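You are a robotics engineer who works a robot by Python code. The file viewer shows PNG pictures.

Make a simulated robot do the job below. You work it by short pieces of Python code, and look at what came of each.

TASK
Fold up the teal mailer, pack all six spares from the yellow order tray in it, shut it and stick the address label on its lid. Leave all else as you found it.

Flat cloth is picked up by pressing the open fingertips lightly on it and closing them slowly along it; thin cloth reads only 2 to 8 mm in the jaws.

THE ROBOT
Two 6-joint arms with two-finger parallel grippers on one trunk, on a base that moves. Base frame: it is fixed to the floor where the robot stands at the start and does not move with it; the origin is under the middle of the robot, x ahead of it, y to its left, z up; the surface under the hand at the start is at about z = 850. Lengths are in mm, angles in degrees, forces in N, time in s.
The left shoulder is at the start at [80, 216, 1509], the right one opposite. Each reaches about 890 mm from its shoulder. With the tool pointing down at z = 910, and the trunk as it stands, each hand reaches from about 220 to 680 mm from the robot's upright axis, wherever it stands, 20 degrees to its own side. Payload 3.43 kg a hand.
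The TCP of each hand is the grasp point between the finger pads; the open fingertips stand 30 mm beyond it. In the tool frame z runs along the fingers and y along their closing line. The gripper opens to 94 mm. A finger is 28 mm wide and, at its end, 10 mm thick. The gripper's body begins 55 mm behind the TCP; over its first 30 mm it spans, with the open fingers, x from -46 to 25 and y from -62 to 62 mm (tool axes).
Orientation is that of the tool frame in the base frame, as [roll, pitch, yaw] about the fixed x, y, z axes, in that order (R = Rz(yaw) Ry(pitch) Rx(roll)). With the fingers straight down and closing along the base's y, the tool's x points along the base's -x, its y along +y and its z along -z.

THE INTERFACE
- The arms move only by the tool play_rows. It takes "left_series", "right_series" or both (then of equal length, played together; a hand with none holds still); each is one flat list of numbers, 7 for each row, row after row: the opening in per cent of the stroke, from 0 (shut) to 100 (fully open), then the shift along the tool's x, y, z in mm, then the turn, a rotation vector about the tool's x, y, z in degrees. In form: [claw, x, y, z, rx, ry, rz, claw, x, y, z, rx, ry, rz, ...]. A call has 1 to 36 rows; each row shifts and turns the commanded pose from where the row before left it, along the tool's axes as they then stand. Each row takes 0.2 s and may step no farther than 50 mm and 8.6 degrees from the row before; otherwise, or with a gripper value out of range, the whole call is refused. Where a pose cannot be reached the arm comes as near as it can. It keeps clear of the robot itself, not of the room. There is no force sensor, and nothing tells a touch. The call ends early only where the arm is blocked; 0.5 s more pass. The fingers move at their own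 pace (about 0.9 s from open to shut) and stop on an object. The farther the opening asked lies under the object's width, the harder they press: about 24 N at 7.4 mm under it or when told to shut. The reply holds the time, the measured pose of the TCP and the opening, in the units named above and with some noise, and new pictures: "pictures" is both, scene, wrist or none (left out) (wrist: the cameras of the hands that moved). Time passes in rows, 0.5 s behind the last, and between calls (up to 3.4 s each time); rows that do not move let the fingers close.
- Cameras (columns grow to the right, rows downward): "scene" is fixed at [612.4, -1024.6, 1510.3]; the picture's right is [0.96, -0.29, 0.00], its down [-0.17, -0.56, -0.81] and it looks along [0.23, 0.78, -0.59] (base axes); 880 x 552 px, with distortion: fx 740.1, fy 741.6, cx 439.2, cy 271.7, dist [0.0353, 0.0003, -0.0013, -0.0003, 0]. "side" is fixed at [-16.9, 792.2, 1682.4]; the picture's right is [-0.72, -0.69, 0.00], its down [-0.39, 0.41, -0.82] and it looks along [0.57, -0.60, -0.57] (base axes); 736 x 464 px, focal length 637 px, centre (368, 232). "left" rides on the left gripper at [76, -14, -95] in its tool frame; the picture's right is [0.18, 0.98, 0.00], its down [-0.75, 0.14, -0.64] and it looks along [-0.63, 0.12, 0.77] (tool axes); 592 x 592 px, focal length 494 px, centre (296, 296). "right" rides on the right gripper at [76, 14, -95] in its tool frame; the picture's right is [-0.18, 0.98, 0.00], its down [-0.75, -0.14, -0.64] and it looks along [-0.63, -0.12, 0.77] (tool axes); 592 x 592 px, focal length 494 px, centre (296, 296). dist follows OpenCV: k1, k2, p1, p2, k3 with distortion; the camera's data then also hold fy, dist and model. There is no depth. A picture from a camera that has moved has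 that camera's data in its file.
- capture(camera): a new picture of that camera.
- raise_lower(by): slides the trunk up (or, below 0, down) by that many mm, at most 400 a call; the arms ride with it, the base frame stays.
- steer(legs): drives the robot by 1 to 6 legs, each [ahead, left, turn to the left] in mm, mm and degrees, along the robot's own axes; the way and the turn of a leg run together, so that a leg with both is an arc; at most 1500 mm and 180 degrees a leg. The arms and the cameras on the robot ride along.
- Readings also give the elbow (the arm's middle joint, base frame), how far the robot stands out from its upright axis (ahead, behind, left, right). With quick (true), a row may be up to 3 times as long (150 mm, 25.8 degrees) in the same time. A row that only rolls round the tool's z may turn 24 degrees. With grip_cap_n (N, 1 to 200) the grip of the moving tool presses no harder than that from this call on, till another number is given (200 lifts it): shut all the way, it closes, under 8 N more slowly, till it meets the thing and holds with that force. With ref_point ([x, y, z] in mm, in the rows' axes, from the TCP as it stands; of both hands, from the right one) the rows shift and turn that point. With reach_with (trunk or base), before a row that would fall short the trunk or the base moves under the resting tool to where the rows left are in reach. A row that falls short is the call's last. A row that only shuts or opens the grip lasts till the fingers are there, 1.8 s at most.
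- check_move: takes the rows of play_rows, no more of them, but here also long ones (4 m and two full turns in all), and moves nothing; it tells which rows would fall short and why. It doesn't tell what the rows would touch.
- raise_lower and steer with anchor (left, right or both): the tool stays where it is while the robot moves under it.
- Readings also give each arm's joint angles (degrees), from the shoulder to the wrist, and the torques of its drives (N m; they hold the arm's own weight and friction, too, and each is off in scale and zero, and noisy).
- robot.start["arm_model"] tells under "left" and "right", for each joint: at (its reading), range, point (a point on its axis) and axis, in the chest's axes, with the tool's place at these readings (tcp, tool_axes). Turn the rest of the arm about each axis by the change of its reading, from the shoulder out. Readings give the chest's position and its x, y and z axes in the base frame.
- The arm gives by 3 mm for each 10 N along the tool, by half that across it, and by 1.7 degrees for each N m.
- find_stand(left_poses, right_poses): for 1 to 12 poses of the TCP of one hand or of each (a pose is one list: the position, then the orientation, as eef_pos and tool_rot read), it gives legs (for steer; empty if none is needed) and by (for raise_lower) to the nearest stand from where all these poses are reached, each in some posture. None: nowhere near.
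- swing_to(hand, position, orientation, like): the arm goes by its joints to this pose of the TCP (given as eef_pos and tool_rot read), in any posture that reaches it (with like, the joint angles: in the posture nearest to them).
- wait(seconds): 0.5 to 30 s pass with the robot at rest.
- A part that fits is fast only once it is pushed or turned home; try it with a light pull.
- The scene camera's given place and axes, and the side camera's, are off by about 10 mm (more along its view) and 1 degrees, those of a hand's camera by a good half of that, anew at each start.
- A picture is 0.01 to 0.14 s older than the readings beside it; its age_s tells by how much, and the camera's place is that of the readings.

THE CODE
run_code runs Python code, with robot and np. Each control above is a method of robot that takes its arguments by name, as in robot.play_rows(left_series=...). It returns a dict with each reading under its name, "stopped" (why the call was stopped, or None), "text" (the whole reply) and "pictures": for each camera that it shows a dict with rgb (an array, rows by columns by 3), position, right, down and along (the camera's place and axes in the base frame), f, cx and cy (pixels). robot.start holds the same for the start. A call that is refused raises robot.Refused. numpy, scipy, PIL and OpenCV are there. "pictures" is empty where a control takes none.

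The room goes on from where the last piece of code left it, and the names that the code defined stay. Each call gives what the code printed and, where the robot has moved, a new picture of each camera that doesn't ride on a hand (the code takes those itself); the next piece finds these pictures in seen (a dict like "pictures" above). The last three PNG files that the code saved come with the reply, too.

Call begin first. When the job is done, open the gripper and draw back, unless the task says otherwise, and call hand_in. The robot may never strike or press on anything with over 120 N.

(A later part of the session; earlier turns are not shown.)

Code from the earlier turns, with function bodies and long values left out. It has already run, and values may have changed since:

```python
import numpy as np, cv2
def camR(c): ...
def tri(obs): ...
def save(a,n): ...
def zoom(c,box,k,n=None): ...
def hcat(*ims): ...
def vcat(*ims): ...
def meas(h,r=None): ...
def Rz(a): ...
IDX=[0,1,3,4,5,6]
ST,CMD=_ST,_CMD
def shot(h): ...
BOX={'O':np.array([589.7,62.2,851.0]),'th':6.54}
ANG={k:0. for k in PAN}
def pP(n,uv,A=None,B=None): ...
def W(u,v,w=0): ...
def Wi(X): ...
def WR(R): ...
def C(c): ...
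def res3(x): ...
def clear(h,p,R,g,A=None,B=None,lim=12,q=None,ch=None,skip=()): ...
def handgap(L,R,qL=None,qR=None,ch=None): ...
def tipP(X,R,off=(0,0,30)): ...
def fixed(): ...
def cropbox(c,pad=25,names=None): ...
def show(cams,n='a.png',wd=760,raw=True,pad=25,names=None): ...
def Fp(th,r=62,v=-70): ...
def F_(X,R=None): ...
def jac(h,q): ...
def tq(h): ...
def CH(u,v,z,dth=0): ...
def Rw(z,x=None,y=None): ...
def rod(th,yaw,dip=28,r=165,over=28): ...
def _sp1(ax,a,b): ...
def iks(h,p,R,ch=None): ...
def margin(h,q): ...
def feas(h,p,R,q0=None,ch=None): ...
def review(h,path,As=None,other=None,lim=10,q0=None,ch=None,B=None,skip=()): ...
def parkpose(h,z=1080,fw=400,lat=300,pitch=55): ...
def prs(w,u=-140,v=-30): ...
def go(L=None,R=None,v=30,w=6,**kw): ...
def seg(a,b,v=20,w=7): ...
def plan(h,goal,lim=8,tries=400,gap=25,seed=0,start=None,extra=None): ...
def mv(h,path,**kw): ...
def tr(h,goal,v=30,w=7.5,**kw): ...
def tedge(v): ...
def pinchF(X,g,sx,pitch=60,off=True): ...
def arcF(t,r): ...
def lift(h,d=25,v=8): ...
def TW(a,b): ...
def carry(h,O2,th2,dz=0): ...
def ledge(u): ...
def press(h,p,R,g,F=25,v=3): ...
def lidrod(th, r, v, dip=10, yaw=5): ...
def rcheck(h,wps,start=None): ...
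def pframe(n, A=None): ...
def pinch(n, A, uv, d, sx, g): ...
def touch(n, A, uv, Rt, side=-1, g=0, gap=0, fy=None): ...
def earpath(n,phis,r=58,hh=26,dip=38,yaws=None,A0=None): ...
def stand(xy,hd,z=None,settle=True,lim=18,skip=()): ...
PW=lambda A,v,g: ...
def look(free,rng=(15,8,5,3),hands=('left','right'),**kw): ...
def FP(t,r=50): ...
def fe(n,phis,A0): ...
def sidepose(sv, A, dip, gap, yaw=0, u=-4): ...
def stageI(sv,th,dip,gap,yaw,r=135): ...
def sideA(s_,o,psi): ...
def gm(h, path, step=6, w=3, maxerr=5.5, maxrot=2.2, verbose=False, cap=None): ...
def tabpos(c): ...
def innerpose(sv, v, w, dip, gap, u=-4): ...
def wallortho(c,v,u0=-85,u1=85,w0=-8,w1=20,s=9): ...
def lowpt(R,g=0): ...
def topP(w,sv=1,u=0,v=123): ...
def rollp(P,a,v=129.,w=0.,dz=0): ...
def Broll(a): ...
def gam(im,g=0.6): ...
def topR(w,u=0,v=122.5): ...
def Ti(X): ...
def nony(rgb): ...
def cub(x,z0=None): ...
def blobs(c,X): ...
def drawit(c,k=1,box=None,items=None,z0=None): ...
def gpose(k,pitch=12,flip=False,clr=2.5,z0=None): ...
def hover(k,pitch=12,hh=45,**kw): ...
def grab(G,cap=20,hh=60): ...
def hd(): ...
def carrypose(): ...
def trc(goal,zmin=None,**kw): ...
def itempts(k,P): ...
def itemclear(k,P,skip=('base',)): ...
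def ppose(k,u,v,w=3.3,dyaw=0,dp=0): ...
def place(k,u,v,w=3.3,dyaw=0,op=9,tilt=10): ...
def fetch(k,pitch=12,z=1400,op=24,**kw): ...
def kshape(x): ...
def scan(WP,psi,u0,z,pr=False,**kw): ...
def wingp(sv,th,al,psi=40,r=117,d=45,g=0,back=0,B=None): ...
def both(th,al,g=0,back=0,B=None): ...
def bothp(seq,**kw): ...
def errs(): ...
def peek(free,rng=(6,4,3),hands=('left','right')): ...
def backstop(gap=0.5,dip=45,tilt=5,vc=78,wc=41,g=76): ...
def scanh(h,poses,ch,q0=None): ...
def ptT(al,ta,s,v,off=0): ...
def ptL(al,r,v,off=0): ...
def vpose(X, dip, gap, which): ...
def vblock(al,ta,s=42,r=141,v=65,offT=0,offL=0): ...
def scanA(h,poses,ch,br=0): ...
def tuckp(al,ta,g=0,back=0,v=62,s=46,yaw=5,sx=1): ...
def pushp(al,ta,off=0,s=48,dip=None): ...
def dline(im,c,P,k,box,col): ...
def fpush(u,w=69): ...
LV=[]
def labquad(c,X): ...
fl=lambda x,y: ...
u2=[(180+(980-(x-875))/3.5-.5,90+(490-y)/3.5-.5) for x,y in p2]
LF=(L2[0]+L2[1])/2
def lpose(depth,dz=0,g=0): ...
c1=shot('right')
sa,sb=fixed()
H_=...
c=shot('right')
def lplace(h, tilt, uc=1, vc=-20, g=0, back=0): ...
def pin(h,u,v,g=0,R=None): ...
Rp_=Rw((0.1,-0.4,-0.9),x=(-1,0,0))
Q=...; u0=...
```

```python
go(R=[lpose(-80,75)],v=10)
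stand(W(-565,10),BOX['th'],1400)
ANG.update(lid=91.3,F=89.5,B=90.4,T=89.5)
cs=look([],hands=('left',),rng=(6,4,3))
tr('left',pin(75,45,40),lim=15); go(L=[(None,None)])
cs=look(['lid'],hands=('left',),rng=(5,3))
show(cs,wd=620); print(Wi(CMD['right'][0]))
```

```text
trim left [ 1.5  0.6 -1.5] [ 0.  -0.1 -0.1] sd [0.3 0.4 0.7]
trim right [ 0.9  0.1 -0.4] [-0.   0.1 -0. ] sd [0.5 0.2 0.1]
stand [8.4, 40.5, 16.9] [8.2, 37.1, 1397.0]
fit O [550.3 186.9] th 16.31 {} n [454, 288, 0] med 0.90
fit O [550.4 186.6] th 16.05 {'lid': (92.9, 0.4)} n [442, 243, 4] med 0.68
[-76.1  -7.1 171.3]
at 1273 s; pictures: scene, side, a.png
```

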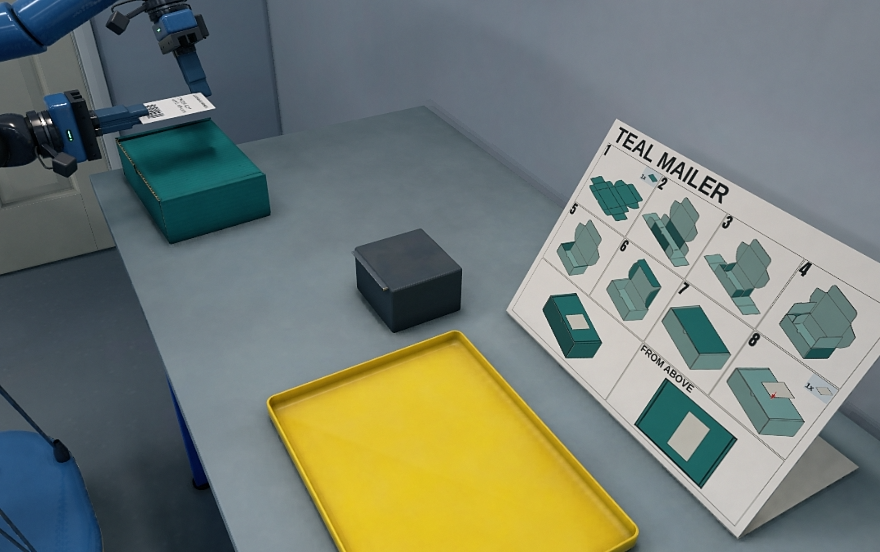

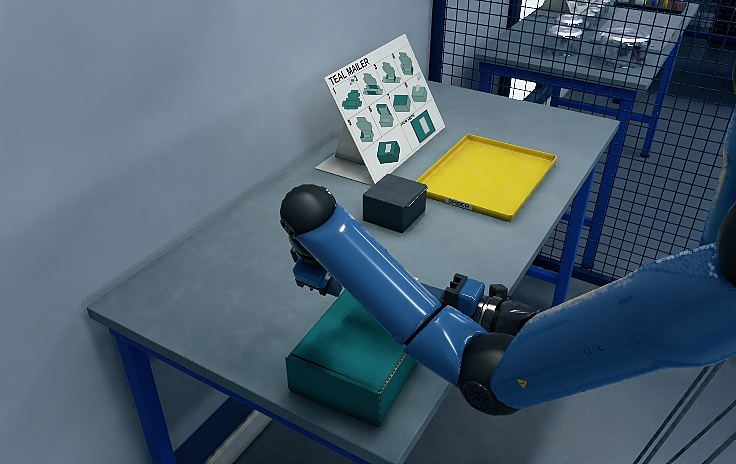

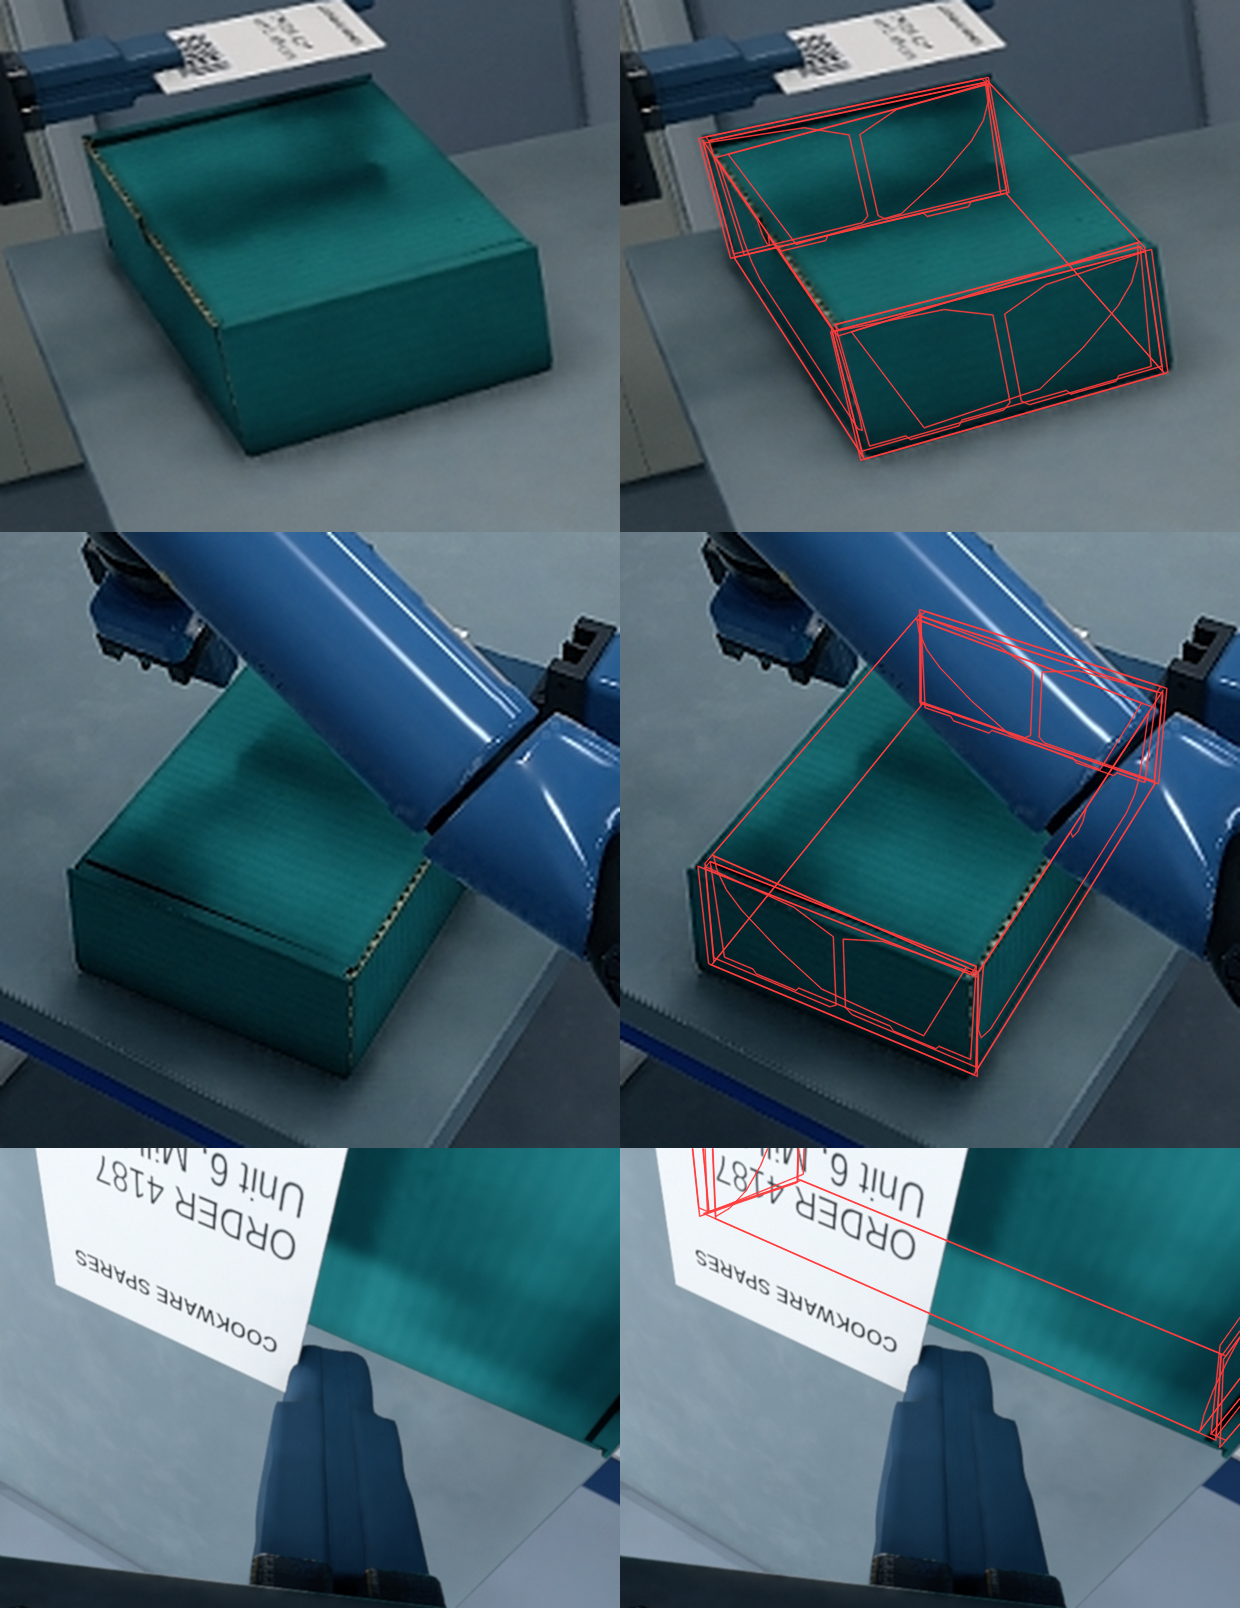

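```python
go(L=[(CMD['left'][0]+WR(np.array([0,45,10])),None)],v=10)
BOX.update(O=np.array([553.6,190.6,851.]),th=16.3); ANG.update(lid=91.3)
cl=shot('left'); sa,sb=fixed(); cr=shot('right')
def drawout(c,k,box):
    im=gam(zoom(c,box,k),.8).copy(); box=np.array(box)
    P=[W(a*85,b*129,w) for w in (0,80) for a,b in ((-1,-1),(1,-1),(1,1),(-1,1))]
    for a,b in [(0,1),(1,2),(2,3),(3,0),(4,5),(5,6),(6,7),(7,4),(0,4),(1,5),(2,6),(3,7)]:
        L_=np.linspace(P[a],P[b],8); L_=L_[(L_-C(c)['position'])@camR(C(c))[2]>25]
        if len(L_)>1: dline(im,c,L_,k,box,(255,60,60))
    return im
save(vcat(hcat(drawout(sa,4,(100,85,290,250)),drawout(sb,3.6,(270,255,460,435))),hcat(drawout(cl,1.3,(0,0,592,440)),drawout(cr,1.3,(0,0,592,440)))),'a.png')
```

```text
at 1274 s; pictures: scene, side, a.png
```

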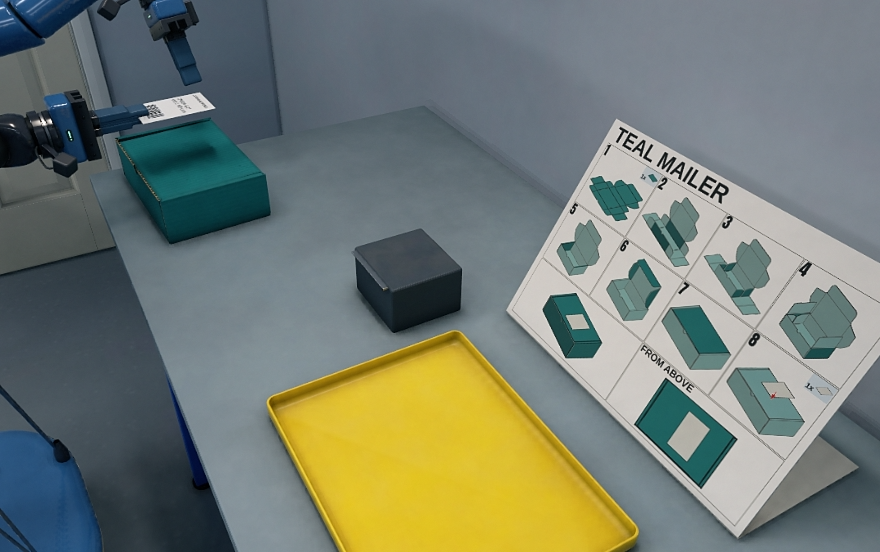

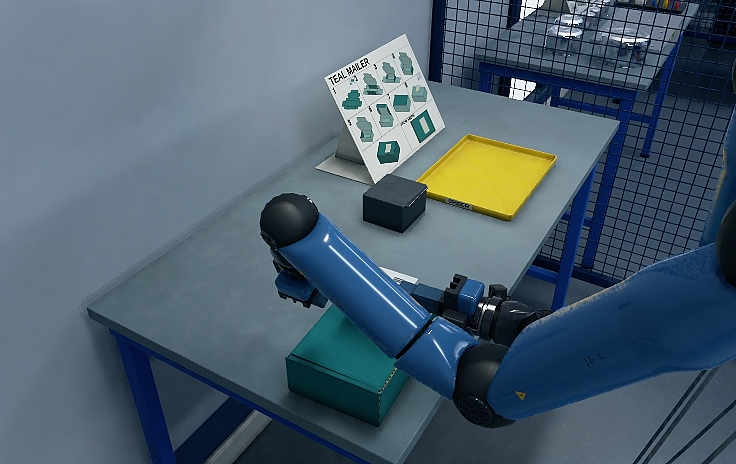

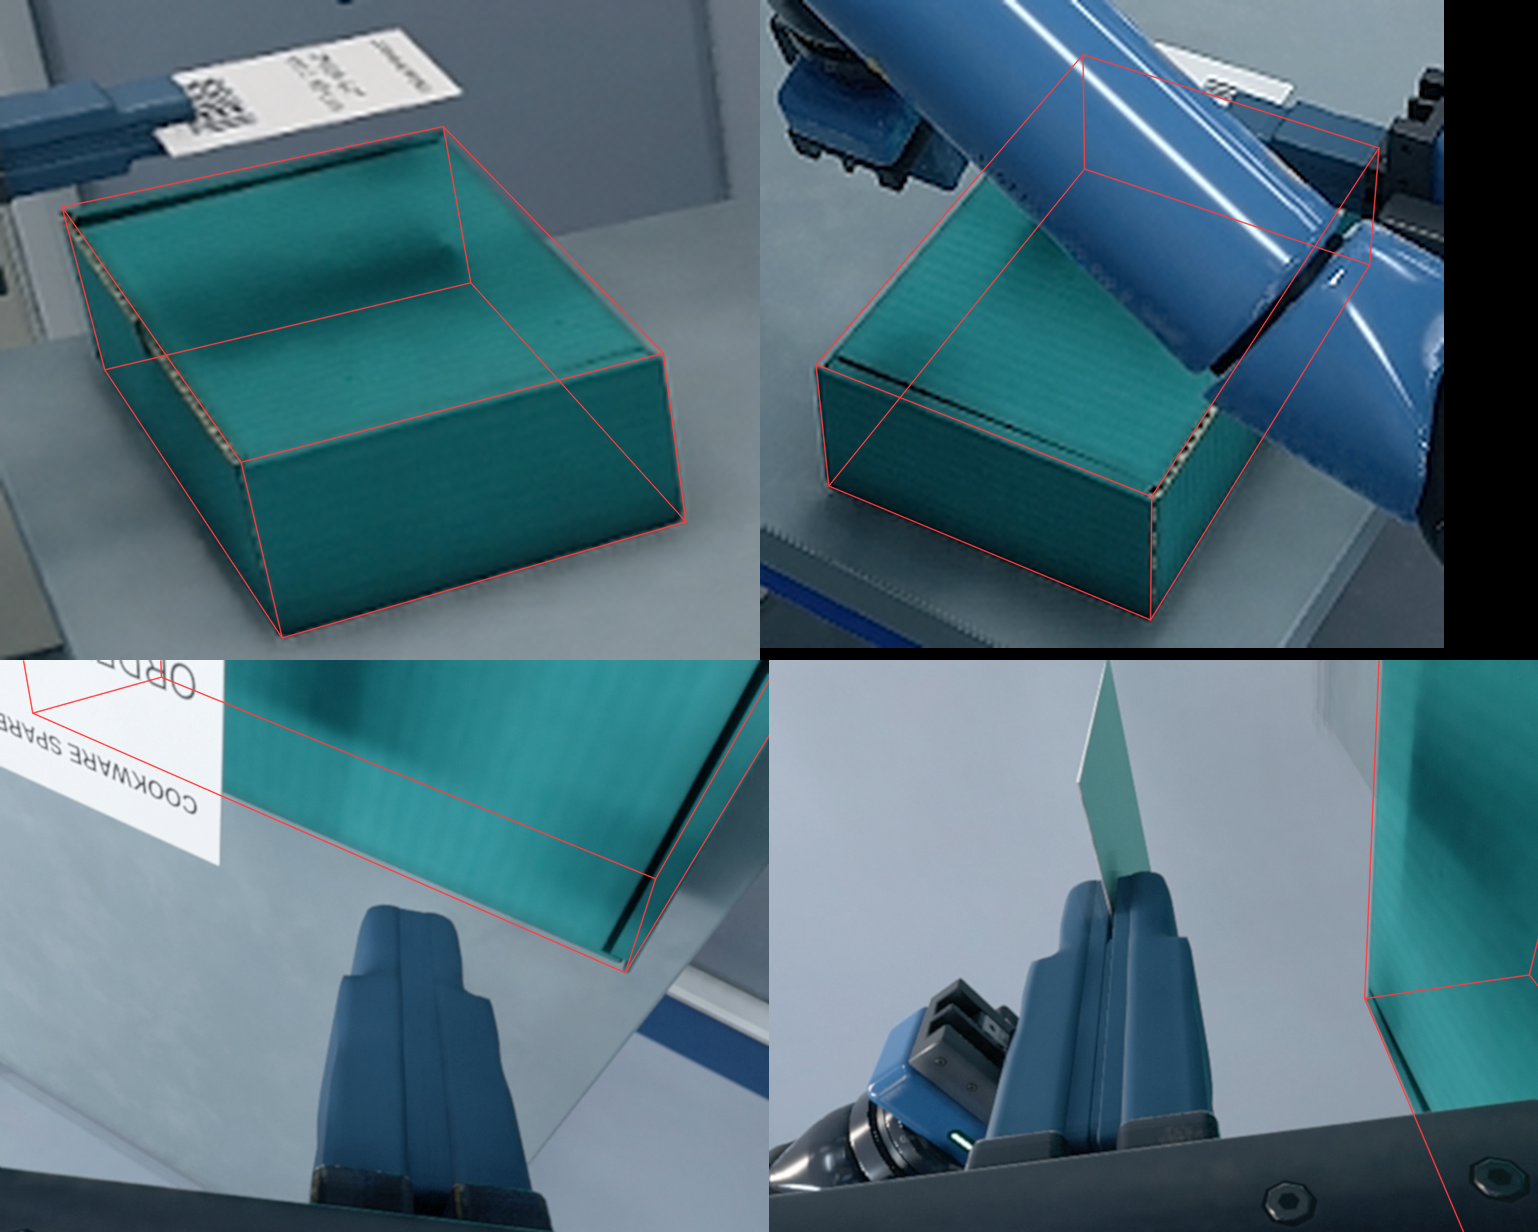

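```python
TL=7.5
print(rcheck('right',[lplace(40,TL,0,-21),lplace(0,TL,0,-21),lplace(0,TL,0,-21,back=45)]),clear('right',*lplace(0,TL,0,-21),lim=12))
go(R=[lplace(45,TL,0,-21),lplace(8,TL,0,-21)],v=8,w=3)
go(L=[pin(45,48,0)],v=12); go(L=[(None,None)],R=[(None,None)]); errs()
def labtool(): 
    p,R=meas('right'); return np.array([[x,0,z] for x,z in ((-38,13),(38,13),(38,127),(-38,127),(-38,13))])@R.T+p
def labgoal(): return np.array([pP('lid',(161+82.4-u,v,-1.7)) for u,v in ((-57,17),(-57,-59),(57,-59),(57,17),(-57,17))])
def dens(P): return np.concatenate([np.linspace(P[i],P[i+1],8) for i in range(len(P)-1)])
def labview():
    cl=shot('left'); sa,sb=fixed(); cr=shot('right'); ims=[]
    for c,k,box in ((sa,4.5,(100,85,290,230)),(cl,1.1,(0,0,592,440)),(cr,1.5,(200,0,460,400))):
        im=drawout(c,k,box); dline(im,c,dens(labgoal()),k,np.array(box),(255,255,0)); ims.append(im)
    save(hcat(*ims),'a.png')
labview()
```

```text
None {'f+/F': 5.7, 'f+/lid': 7.1, 'f+/T': 9.5}
left err [ 0.4 -1.3 -0.4] rot [-0.2  0.1  0.1] w 0.0
right err [ 0.3 -0.6  0.9] rot [-0.   0.2 -0. ] w 0.0
at 1279 s; pictures: scene, side, a.png
```

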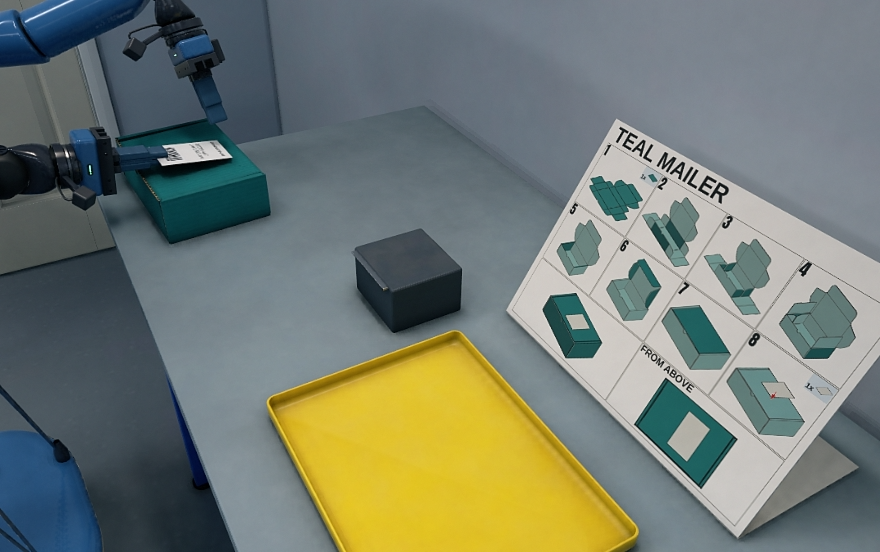

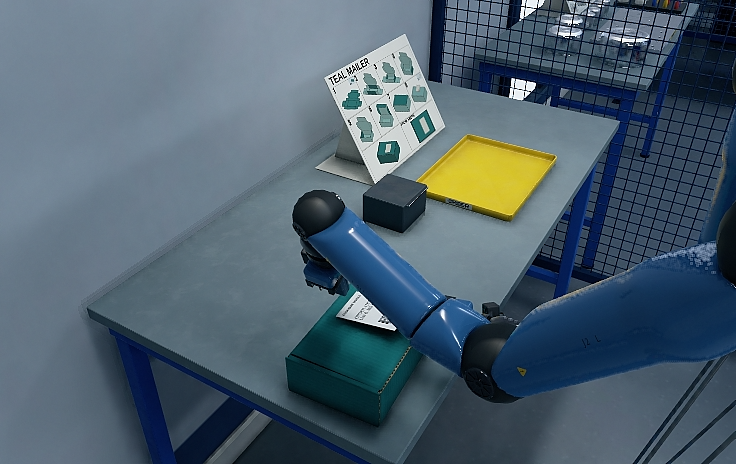

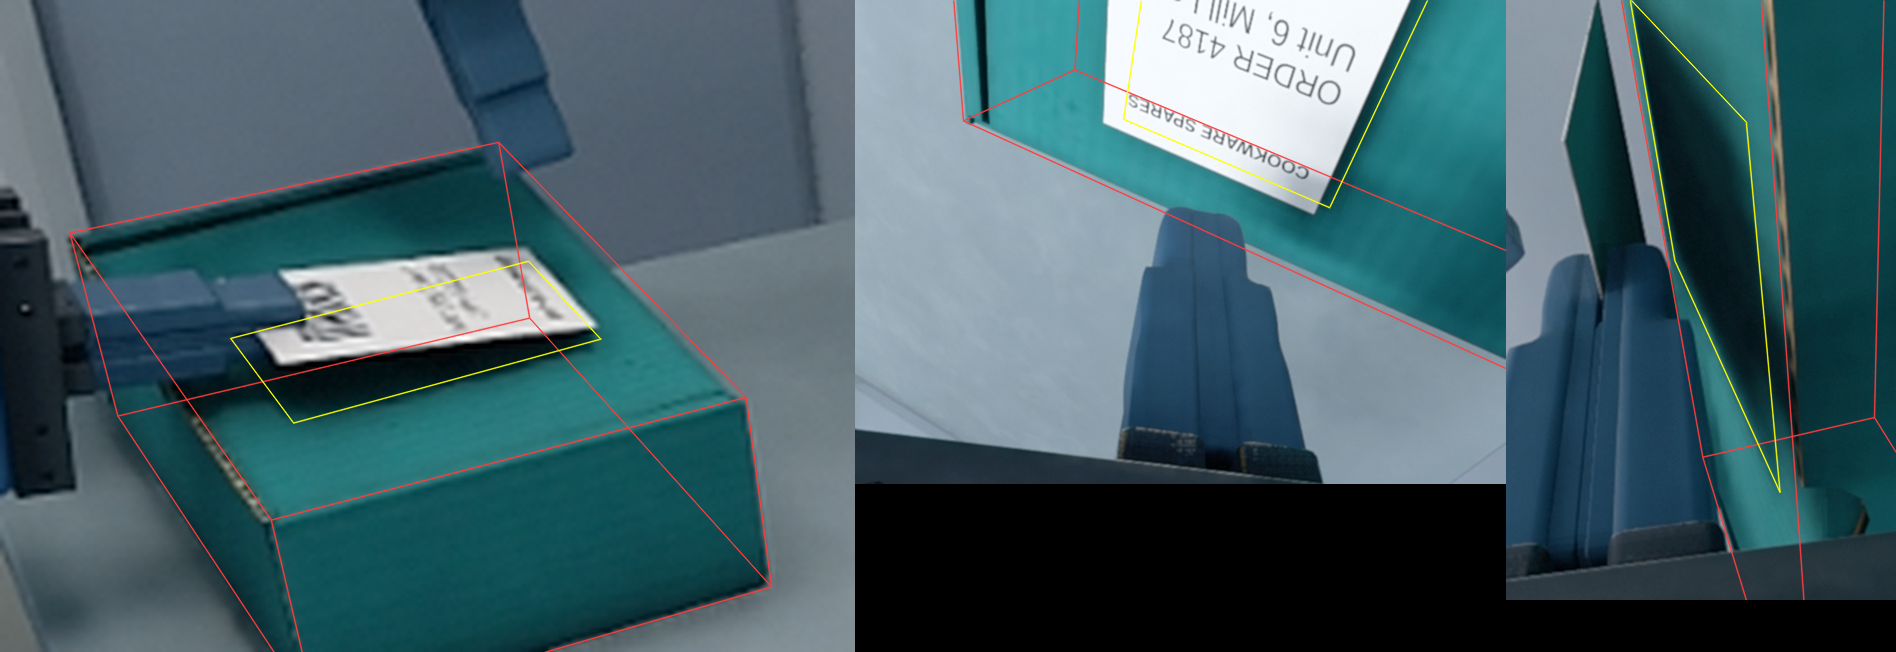

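```python
go(R=[lplace(2,TL,0,-21)],v=2); c1=shot('right'); errs()
go(R=[lplace(-1,TL,0,-21)],v=1.5); errs(); c2=shot('right')
go(L=[pin(12,50,-21)],v=8); c3=shot('left')
save(hcat(gam(zoom(c1,(220,0,360,200),4),.7),gam(zoom(c2,(220,0,360,200),4),.7),c3['rgb'][:440]),'a.png')
```

```text
left err [ 0.5 -1.2 -0.3] rot [-0.2  0.1  0.1] w 0.0
right err [0.4 0.3 0.8] rot [-0.   0.2 -0. ] w 0.0
left err [ 0.3 -1.2 -0.2] rot [-0.2  0.1  0.1] w 0.0
right err [ 0.3 -0.   0.2] rot [0.1 0.1 0. ] w 0.0
at 1282 s; pictures: scene, side, a.png
```

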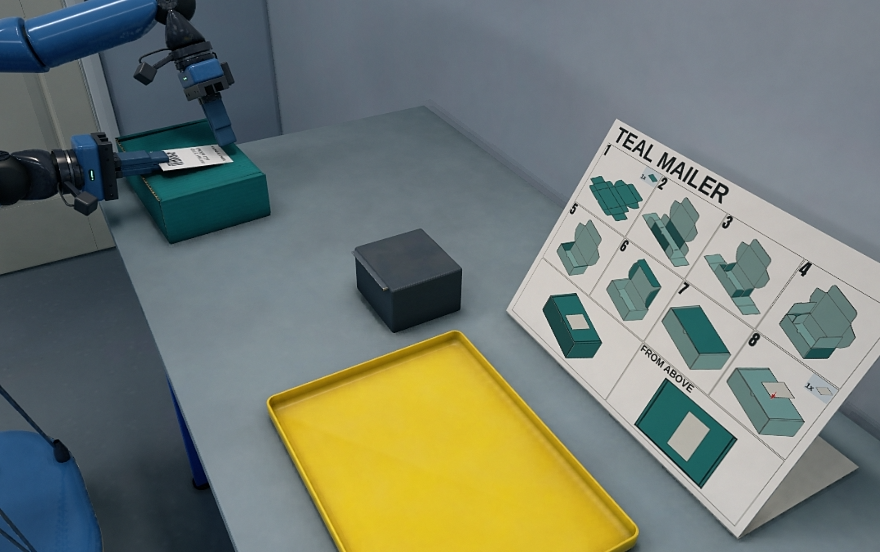

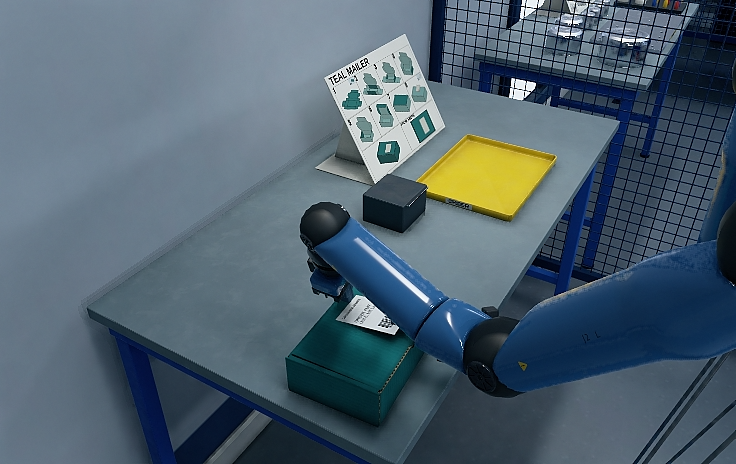

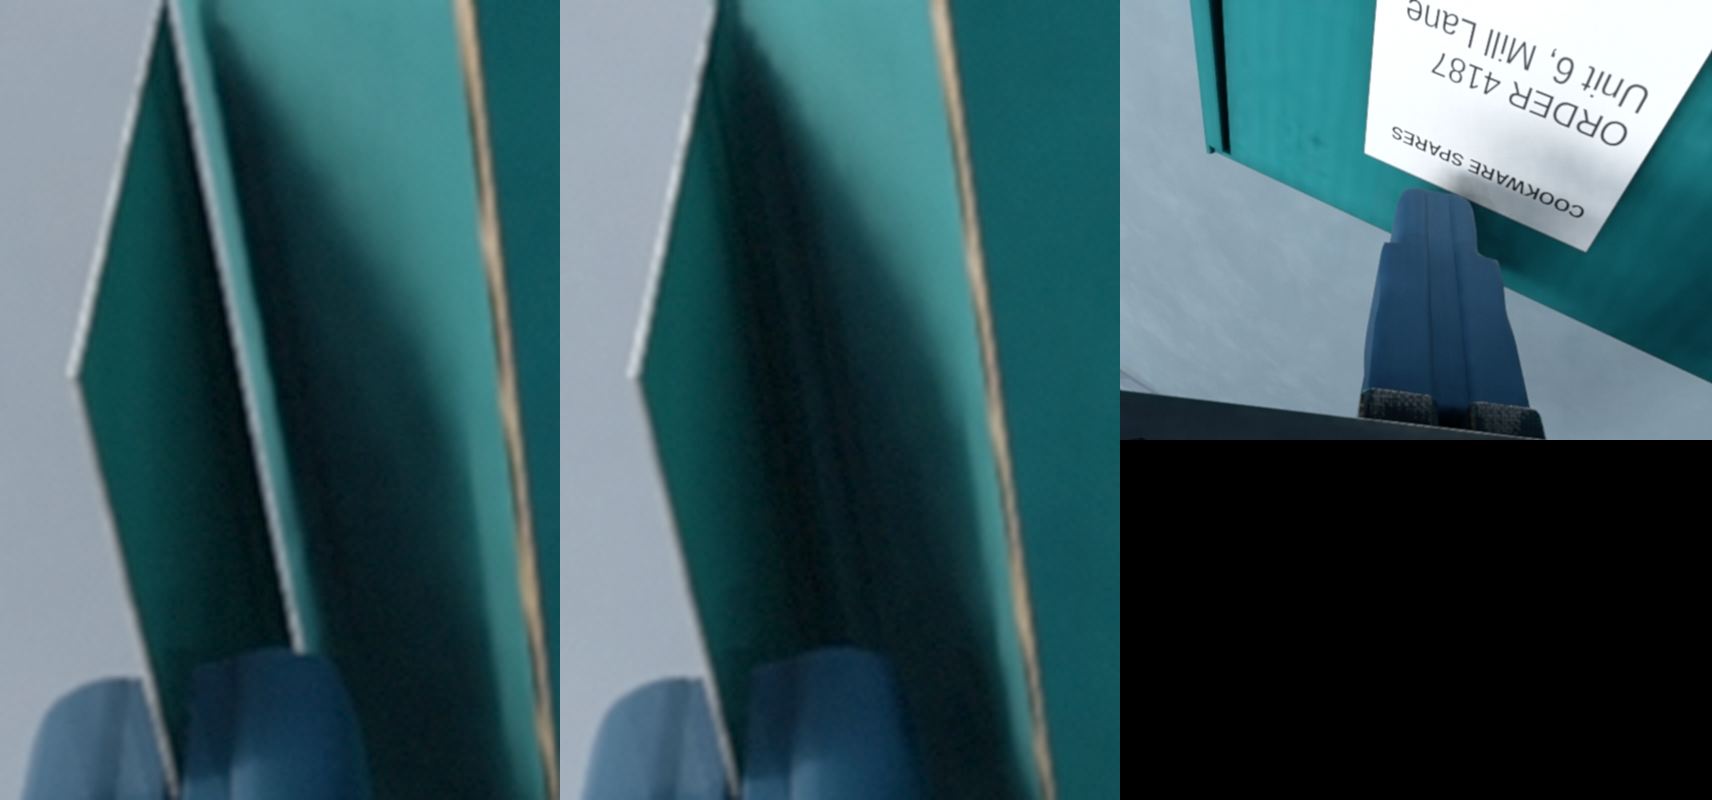

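```python
go(L=[pin(6,46,-21)],v=3)
for h in (2,0,-1.5,-3):
    go(L=[pin(h,46,-21)],v=1.5); p,R=meas('left'); print(h,Wi(p+R@lowpt(Rp_)),Rz(BOX['th']).T@(p-CMD['left'][0]))
    if (p-CMD['left'][0])[2]>1.6: break
c1=shot('right'); c1l=shot('left')
P=lplace(2.0,TL,0,-21,g=9); go(R=[P,P,P,P],v=1.5); errs(); c2=shot('right')
save(hcat(gam(zoom(c1,(200,0,400,300),2.5),.7),gam(zoom(c2,(200,0,400,300),2.5),.7),c1l['rgb'][:440]),'a.png')
```

```text
2 [ 44.8 -21.1  82. ] [-1.1  0.1  0.6]
0 [ 46.7 -21.2  81.6] [0.8 0.  2.2]
left err [0.8 0.1 2.1] rot [-0.3  0.1  0.1] w 0.0
right err [-0.4 -1.7 -0.5] rot [0.1 0.1 0. ] w 7.8
at 1285 s; pictures: scene, side, a.png
```

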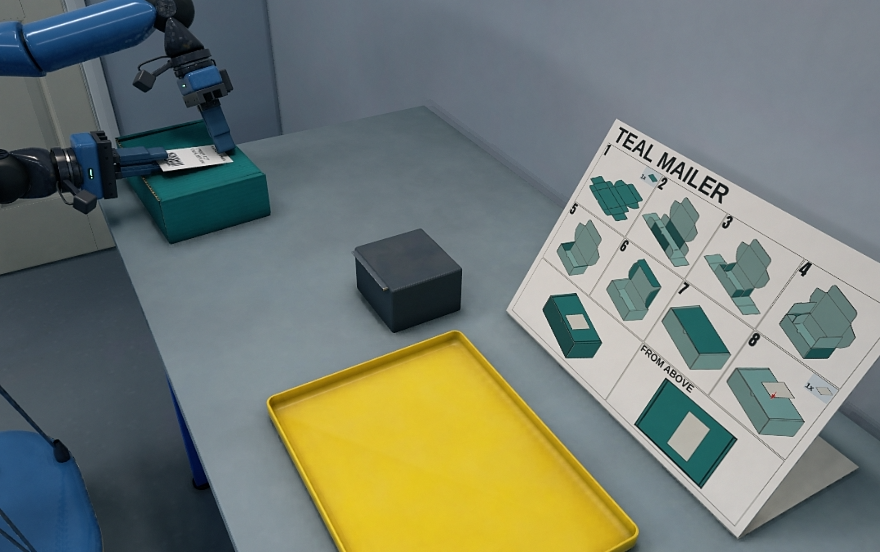

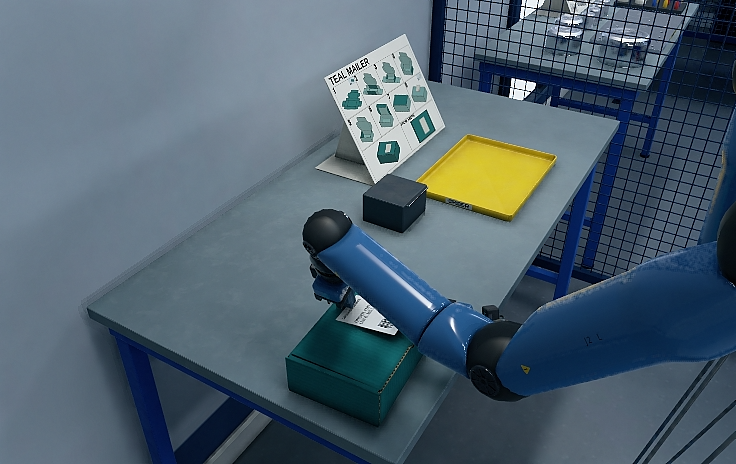

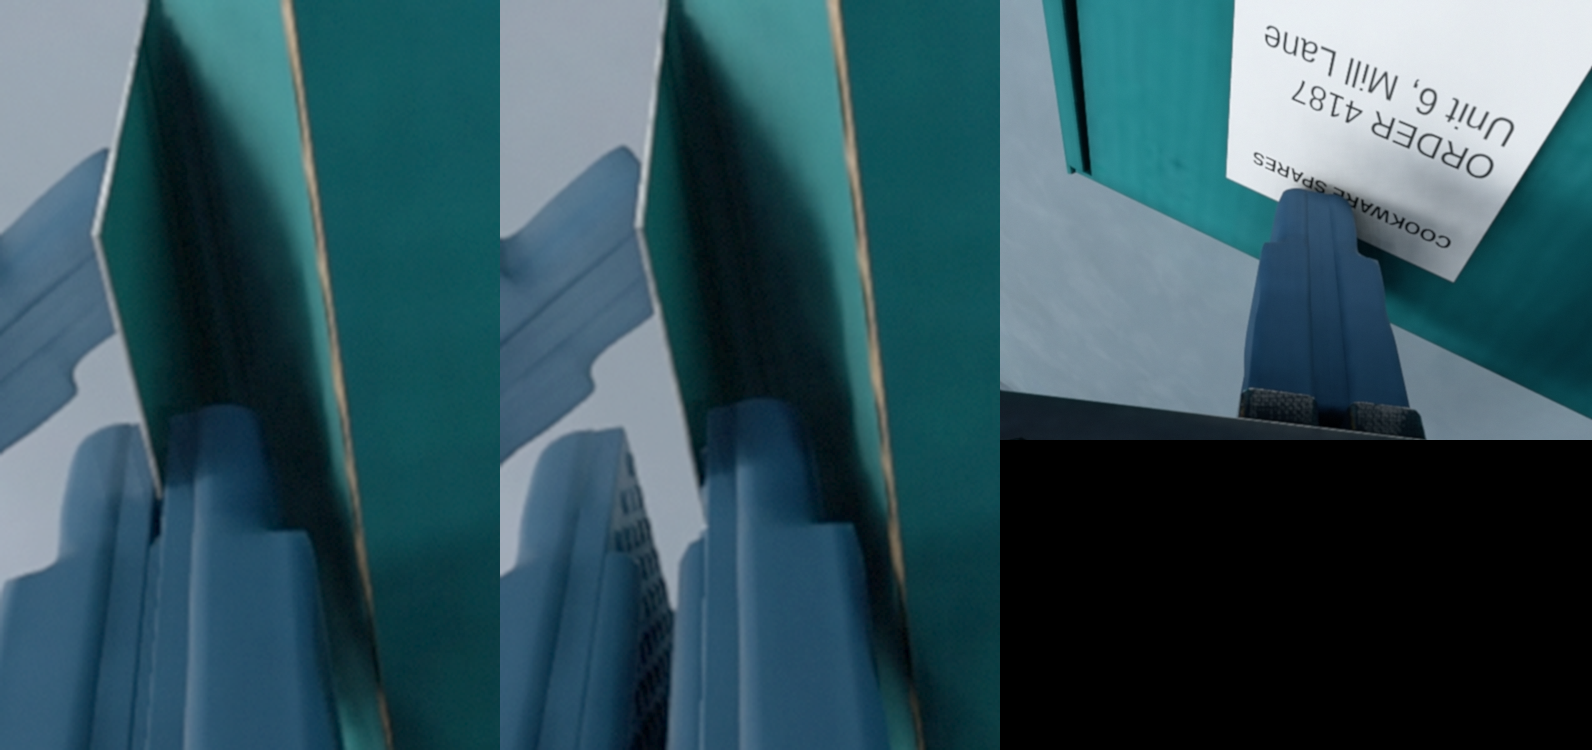

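```python
go(L=[pin(-1,46,-21)],v=1); errs(); c0=shot('left')
go(R=[lplace(2.0,TL,0,-21,g=9,back=8)],v=2); c1=shot('left'); errs()
d=np.abs(c0['rgb'][:300].astype(int)-c1['rgb'][:300]).max(2); print('changed px',(d>60).sum())
if (d>60).sum()<1200:
    go(R=[lplace(2.0,TL,0,-21,g=9,back=24)],v=2); go(R=[lplace(6,TL,0,-21,g=9,back=50)],v=6); errs()
c2=shot('left'); c3=shot('right')
save(hcat(c0['rgb'][:440],c2['rgb'][:440],gam(c3['rgb'][:440],.75)),'a.png')
```

```text
left err [0.8 0.1 2.9] rot [-0.3  0.1  0.1] w 0.0
right err [-0.4 -1.7 -0.3] rot [0.1 0.1 0. ] w 7.9
left err [ 0.3 -1.6  2.6] rot [-0.3  0.1  0.1] w 0.0
right err [ 0.5 -0.3 -0.7] rot [0.1 0.1 0. ] w 7.9
changed px 0
left err [-1.2 -1.2  0.7] rot [-0.2  0.1  0.1] w 0.0
right err [-0.3 -0.9 -1.1] rot [0.1 0.1 0. ] w 7.8
at 1290 s; pictures: scene, side, a.png
```

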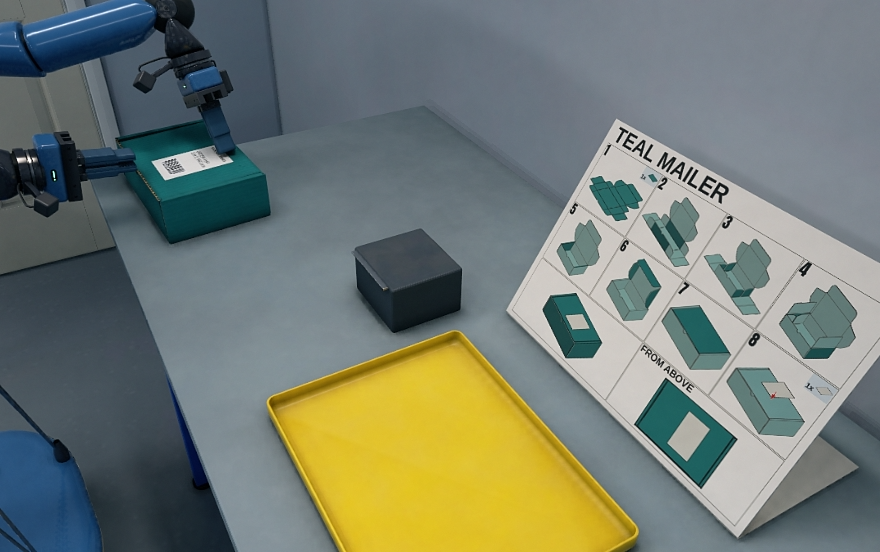

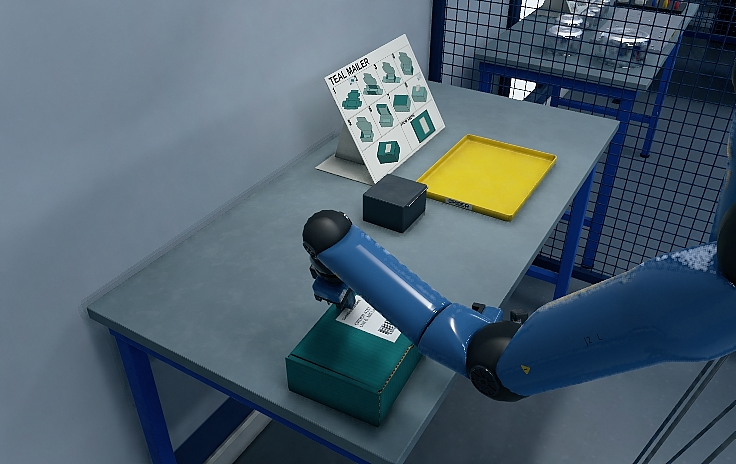

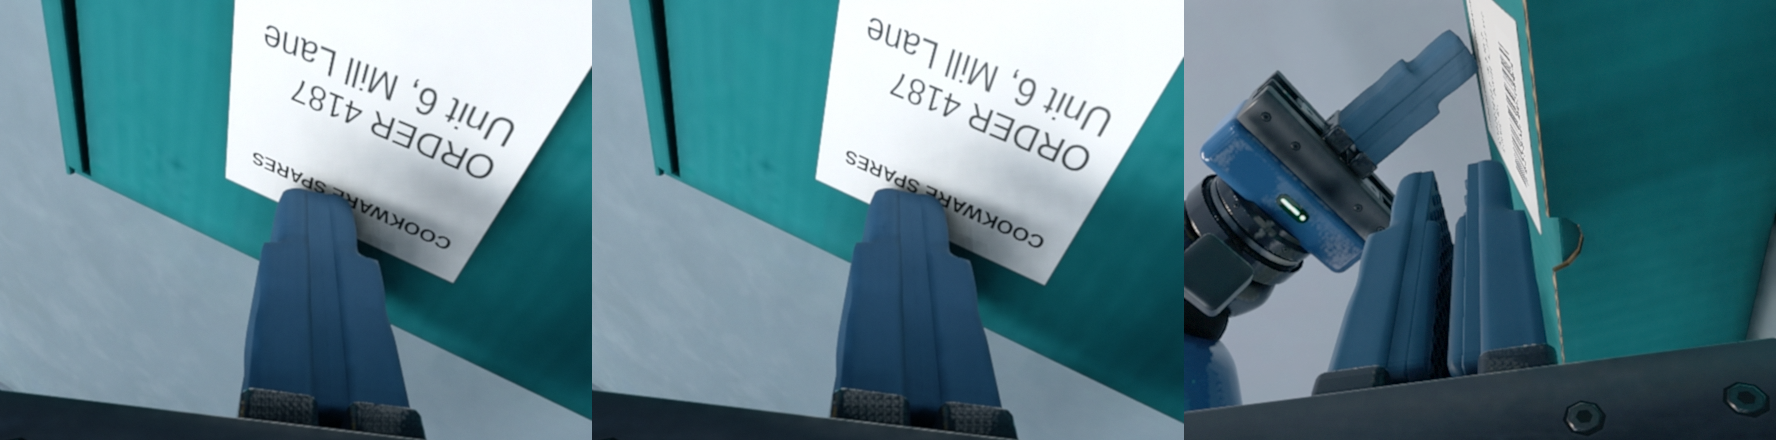

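```python
go(L=[pin(-5,46,-21)],v=1.5); go(L=[(None,None)]*4); errs()
go(R=[lplace(30,TL,0,-60,g=9,back=70)],v=12)
tr('right',parkpose('right',1040,420,280,50),lim=12)
go(L=[pin(8,46,-21)],v=3)
Rq=Rw((0.12,-0.05,-1),x=(-1,0,0))
def dab(u,v,h=-5):
    # u,v: middle of the shut fingertips
    P=lambda hh:(tipP(pP('lid',(161+82.4-u,v,-1.5-hh-1.8)),Rq),Rq,0)
    go(L=[P(9)],v=14); go(L=[P(1),P(h)],v=2); go(L=[(None,None)]*2); e=meas('left')[0]-CMD['left'][0]; go(L=[P(9)],v=4); return round(float(e[2]),1)
print(feas('left',tipP(W(-40,-48,90),Rq),Rq),feas('left',tipP(W(45,-48,75),Rq),Rq))
go(L=[(tipP(W(20,-21,100),Rq),Rq,0)],v=10)
print([dab(0,-21)])
c=shot('left'); save(c['rgb'][:440],'a.png')
```

```text
left err [-0.5 -0.5  3.7] rot [-0.5 -0.   0. ] w 0.0
right err [-0.2 -0.4 -0.1] rot [ 0.  -0.2  0.1] w 7.8
(True, array([ -31.9,   24.9,    0. ,   88.2,   -1.2, -105.7,   31.2])) (True, array([-27.4,  37.2,   0. ,  64.6,  -0.6, -94.3,  27. ]))
[5.0]
at 1303 s; pictures: scene, side, a.png
```

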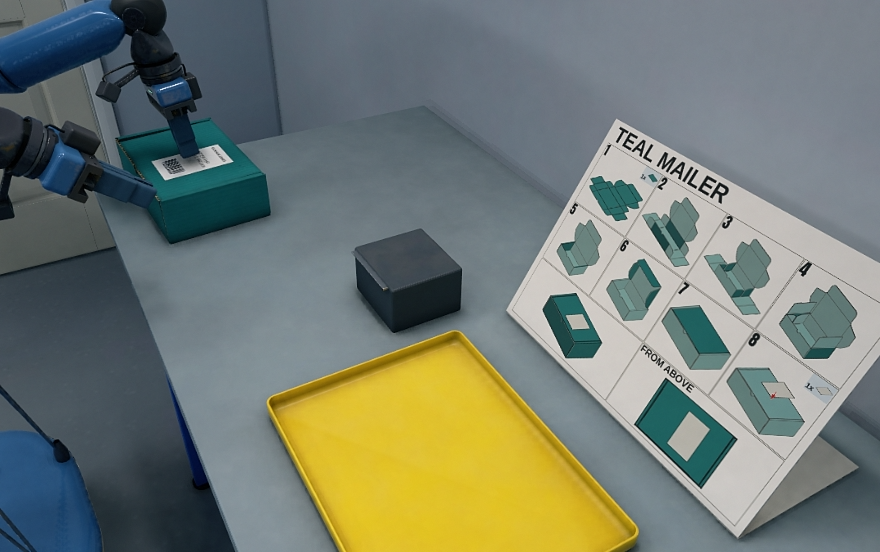

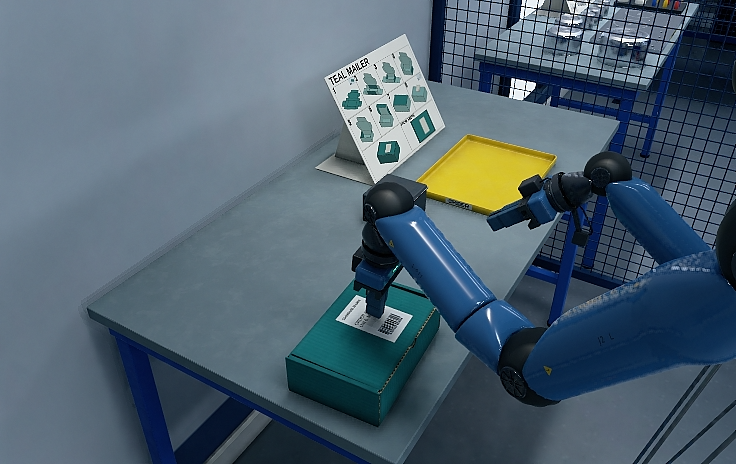

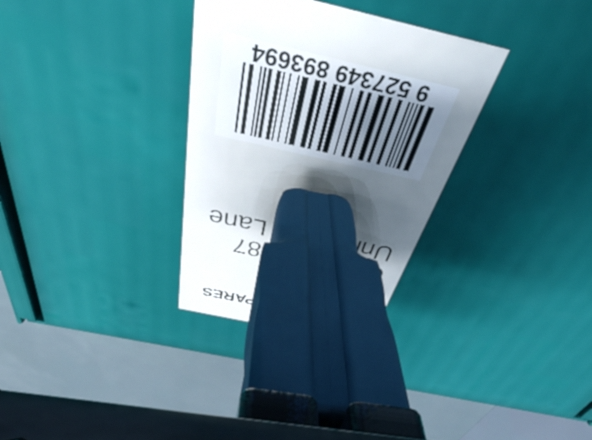

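```python
res=[]
for i,u in enumerate((-46,-16,15,45)):
    for v in ((-47,-21,5) if i%2==0 else (5,-21,-47)):
        res.append(dab(u+12,v,-4.5))
print(res)
go(L=[(tipP(W(-10,-21,135),Rq),Rq,0)],v=10) if feas('left',tipP(W(-10,-21,135),Rq),Rq)[0] else go(L=[(tipP(W(20,-21,115),Rq),Rq,0)],v=10)
c=shot('left'); sa,sb=fixed()
im=drawout(sa,5,(100,100,290,250)); dline(im,sa,dens(labgoal()),5,np.array((100,100,290,250)),(255,255,0))
save(hcat(im,c['rgb'][:440]),'a.png')
```

```text
[3.0, 3.5, 4.2, 4.8, 5.0, 5.2, 5.1, 4.0, 3.6, 3.8, 4.6, 3.8]
at 1356 s; pictures: scene, side, a.png
```

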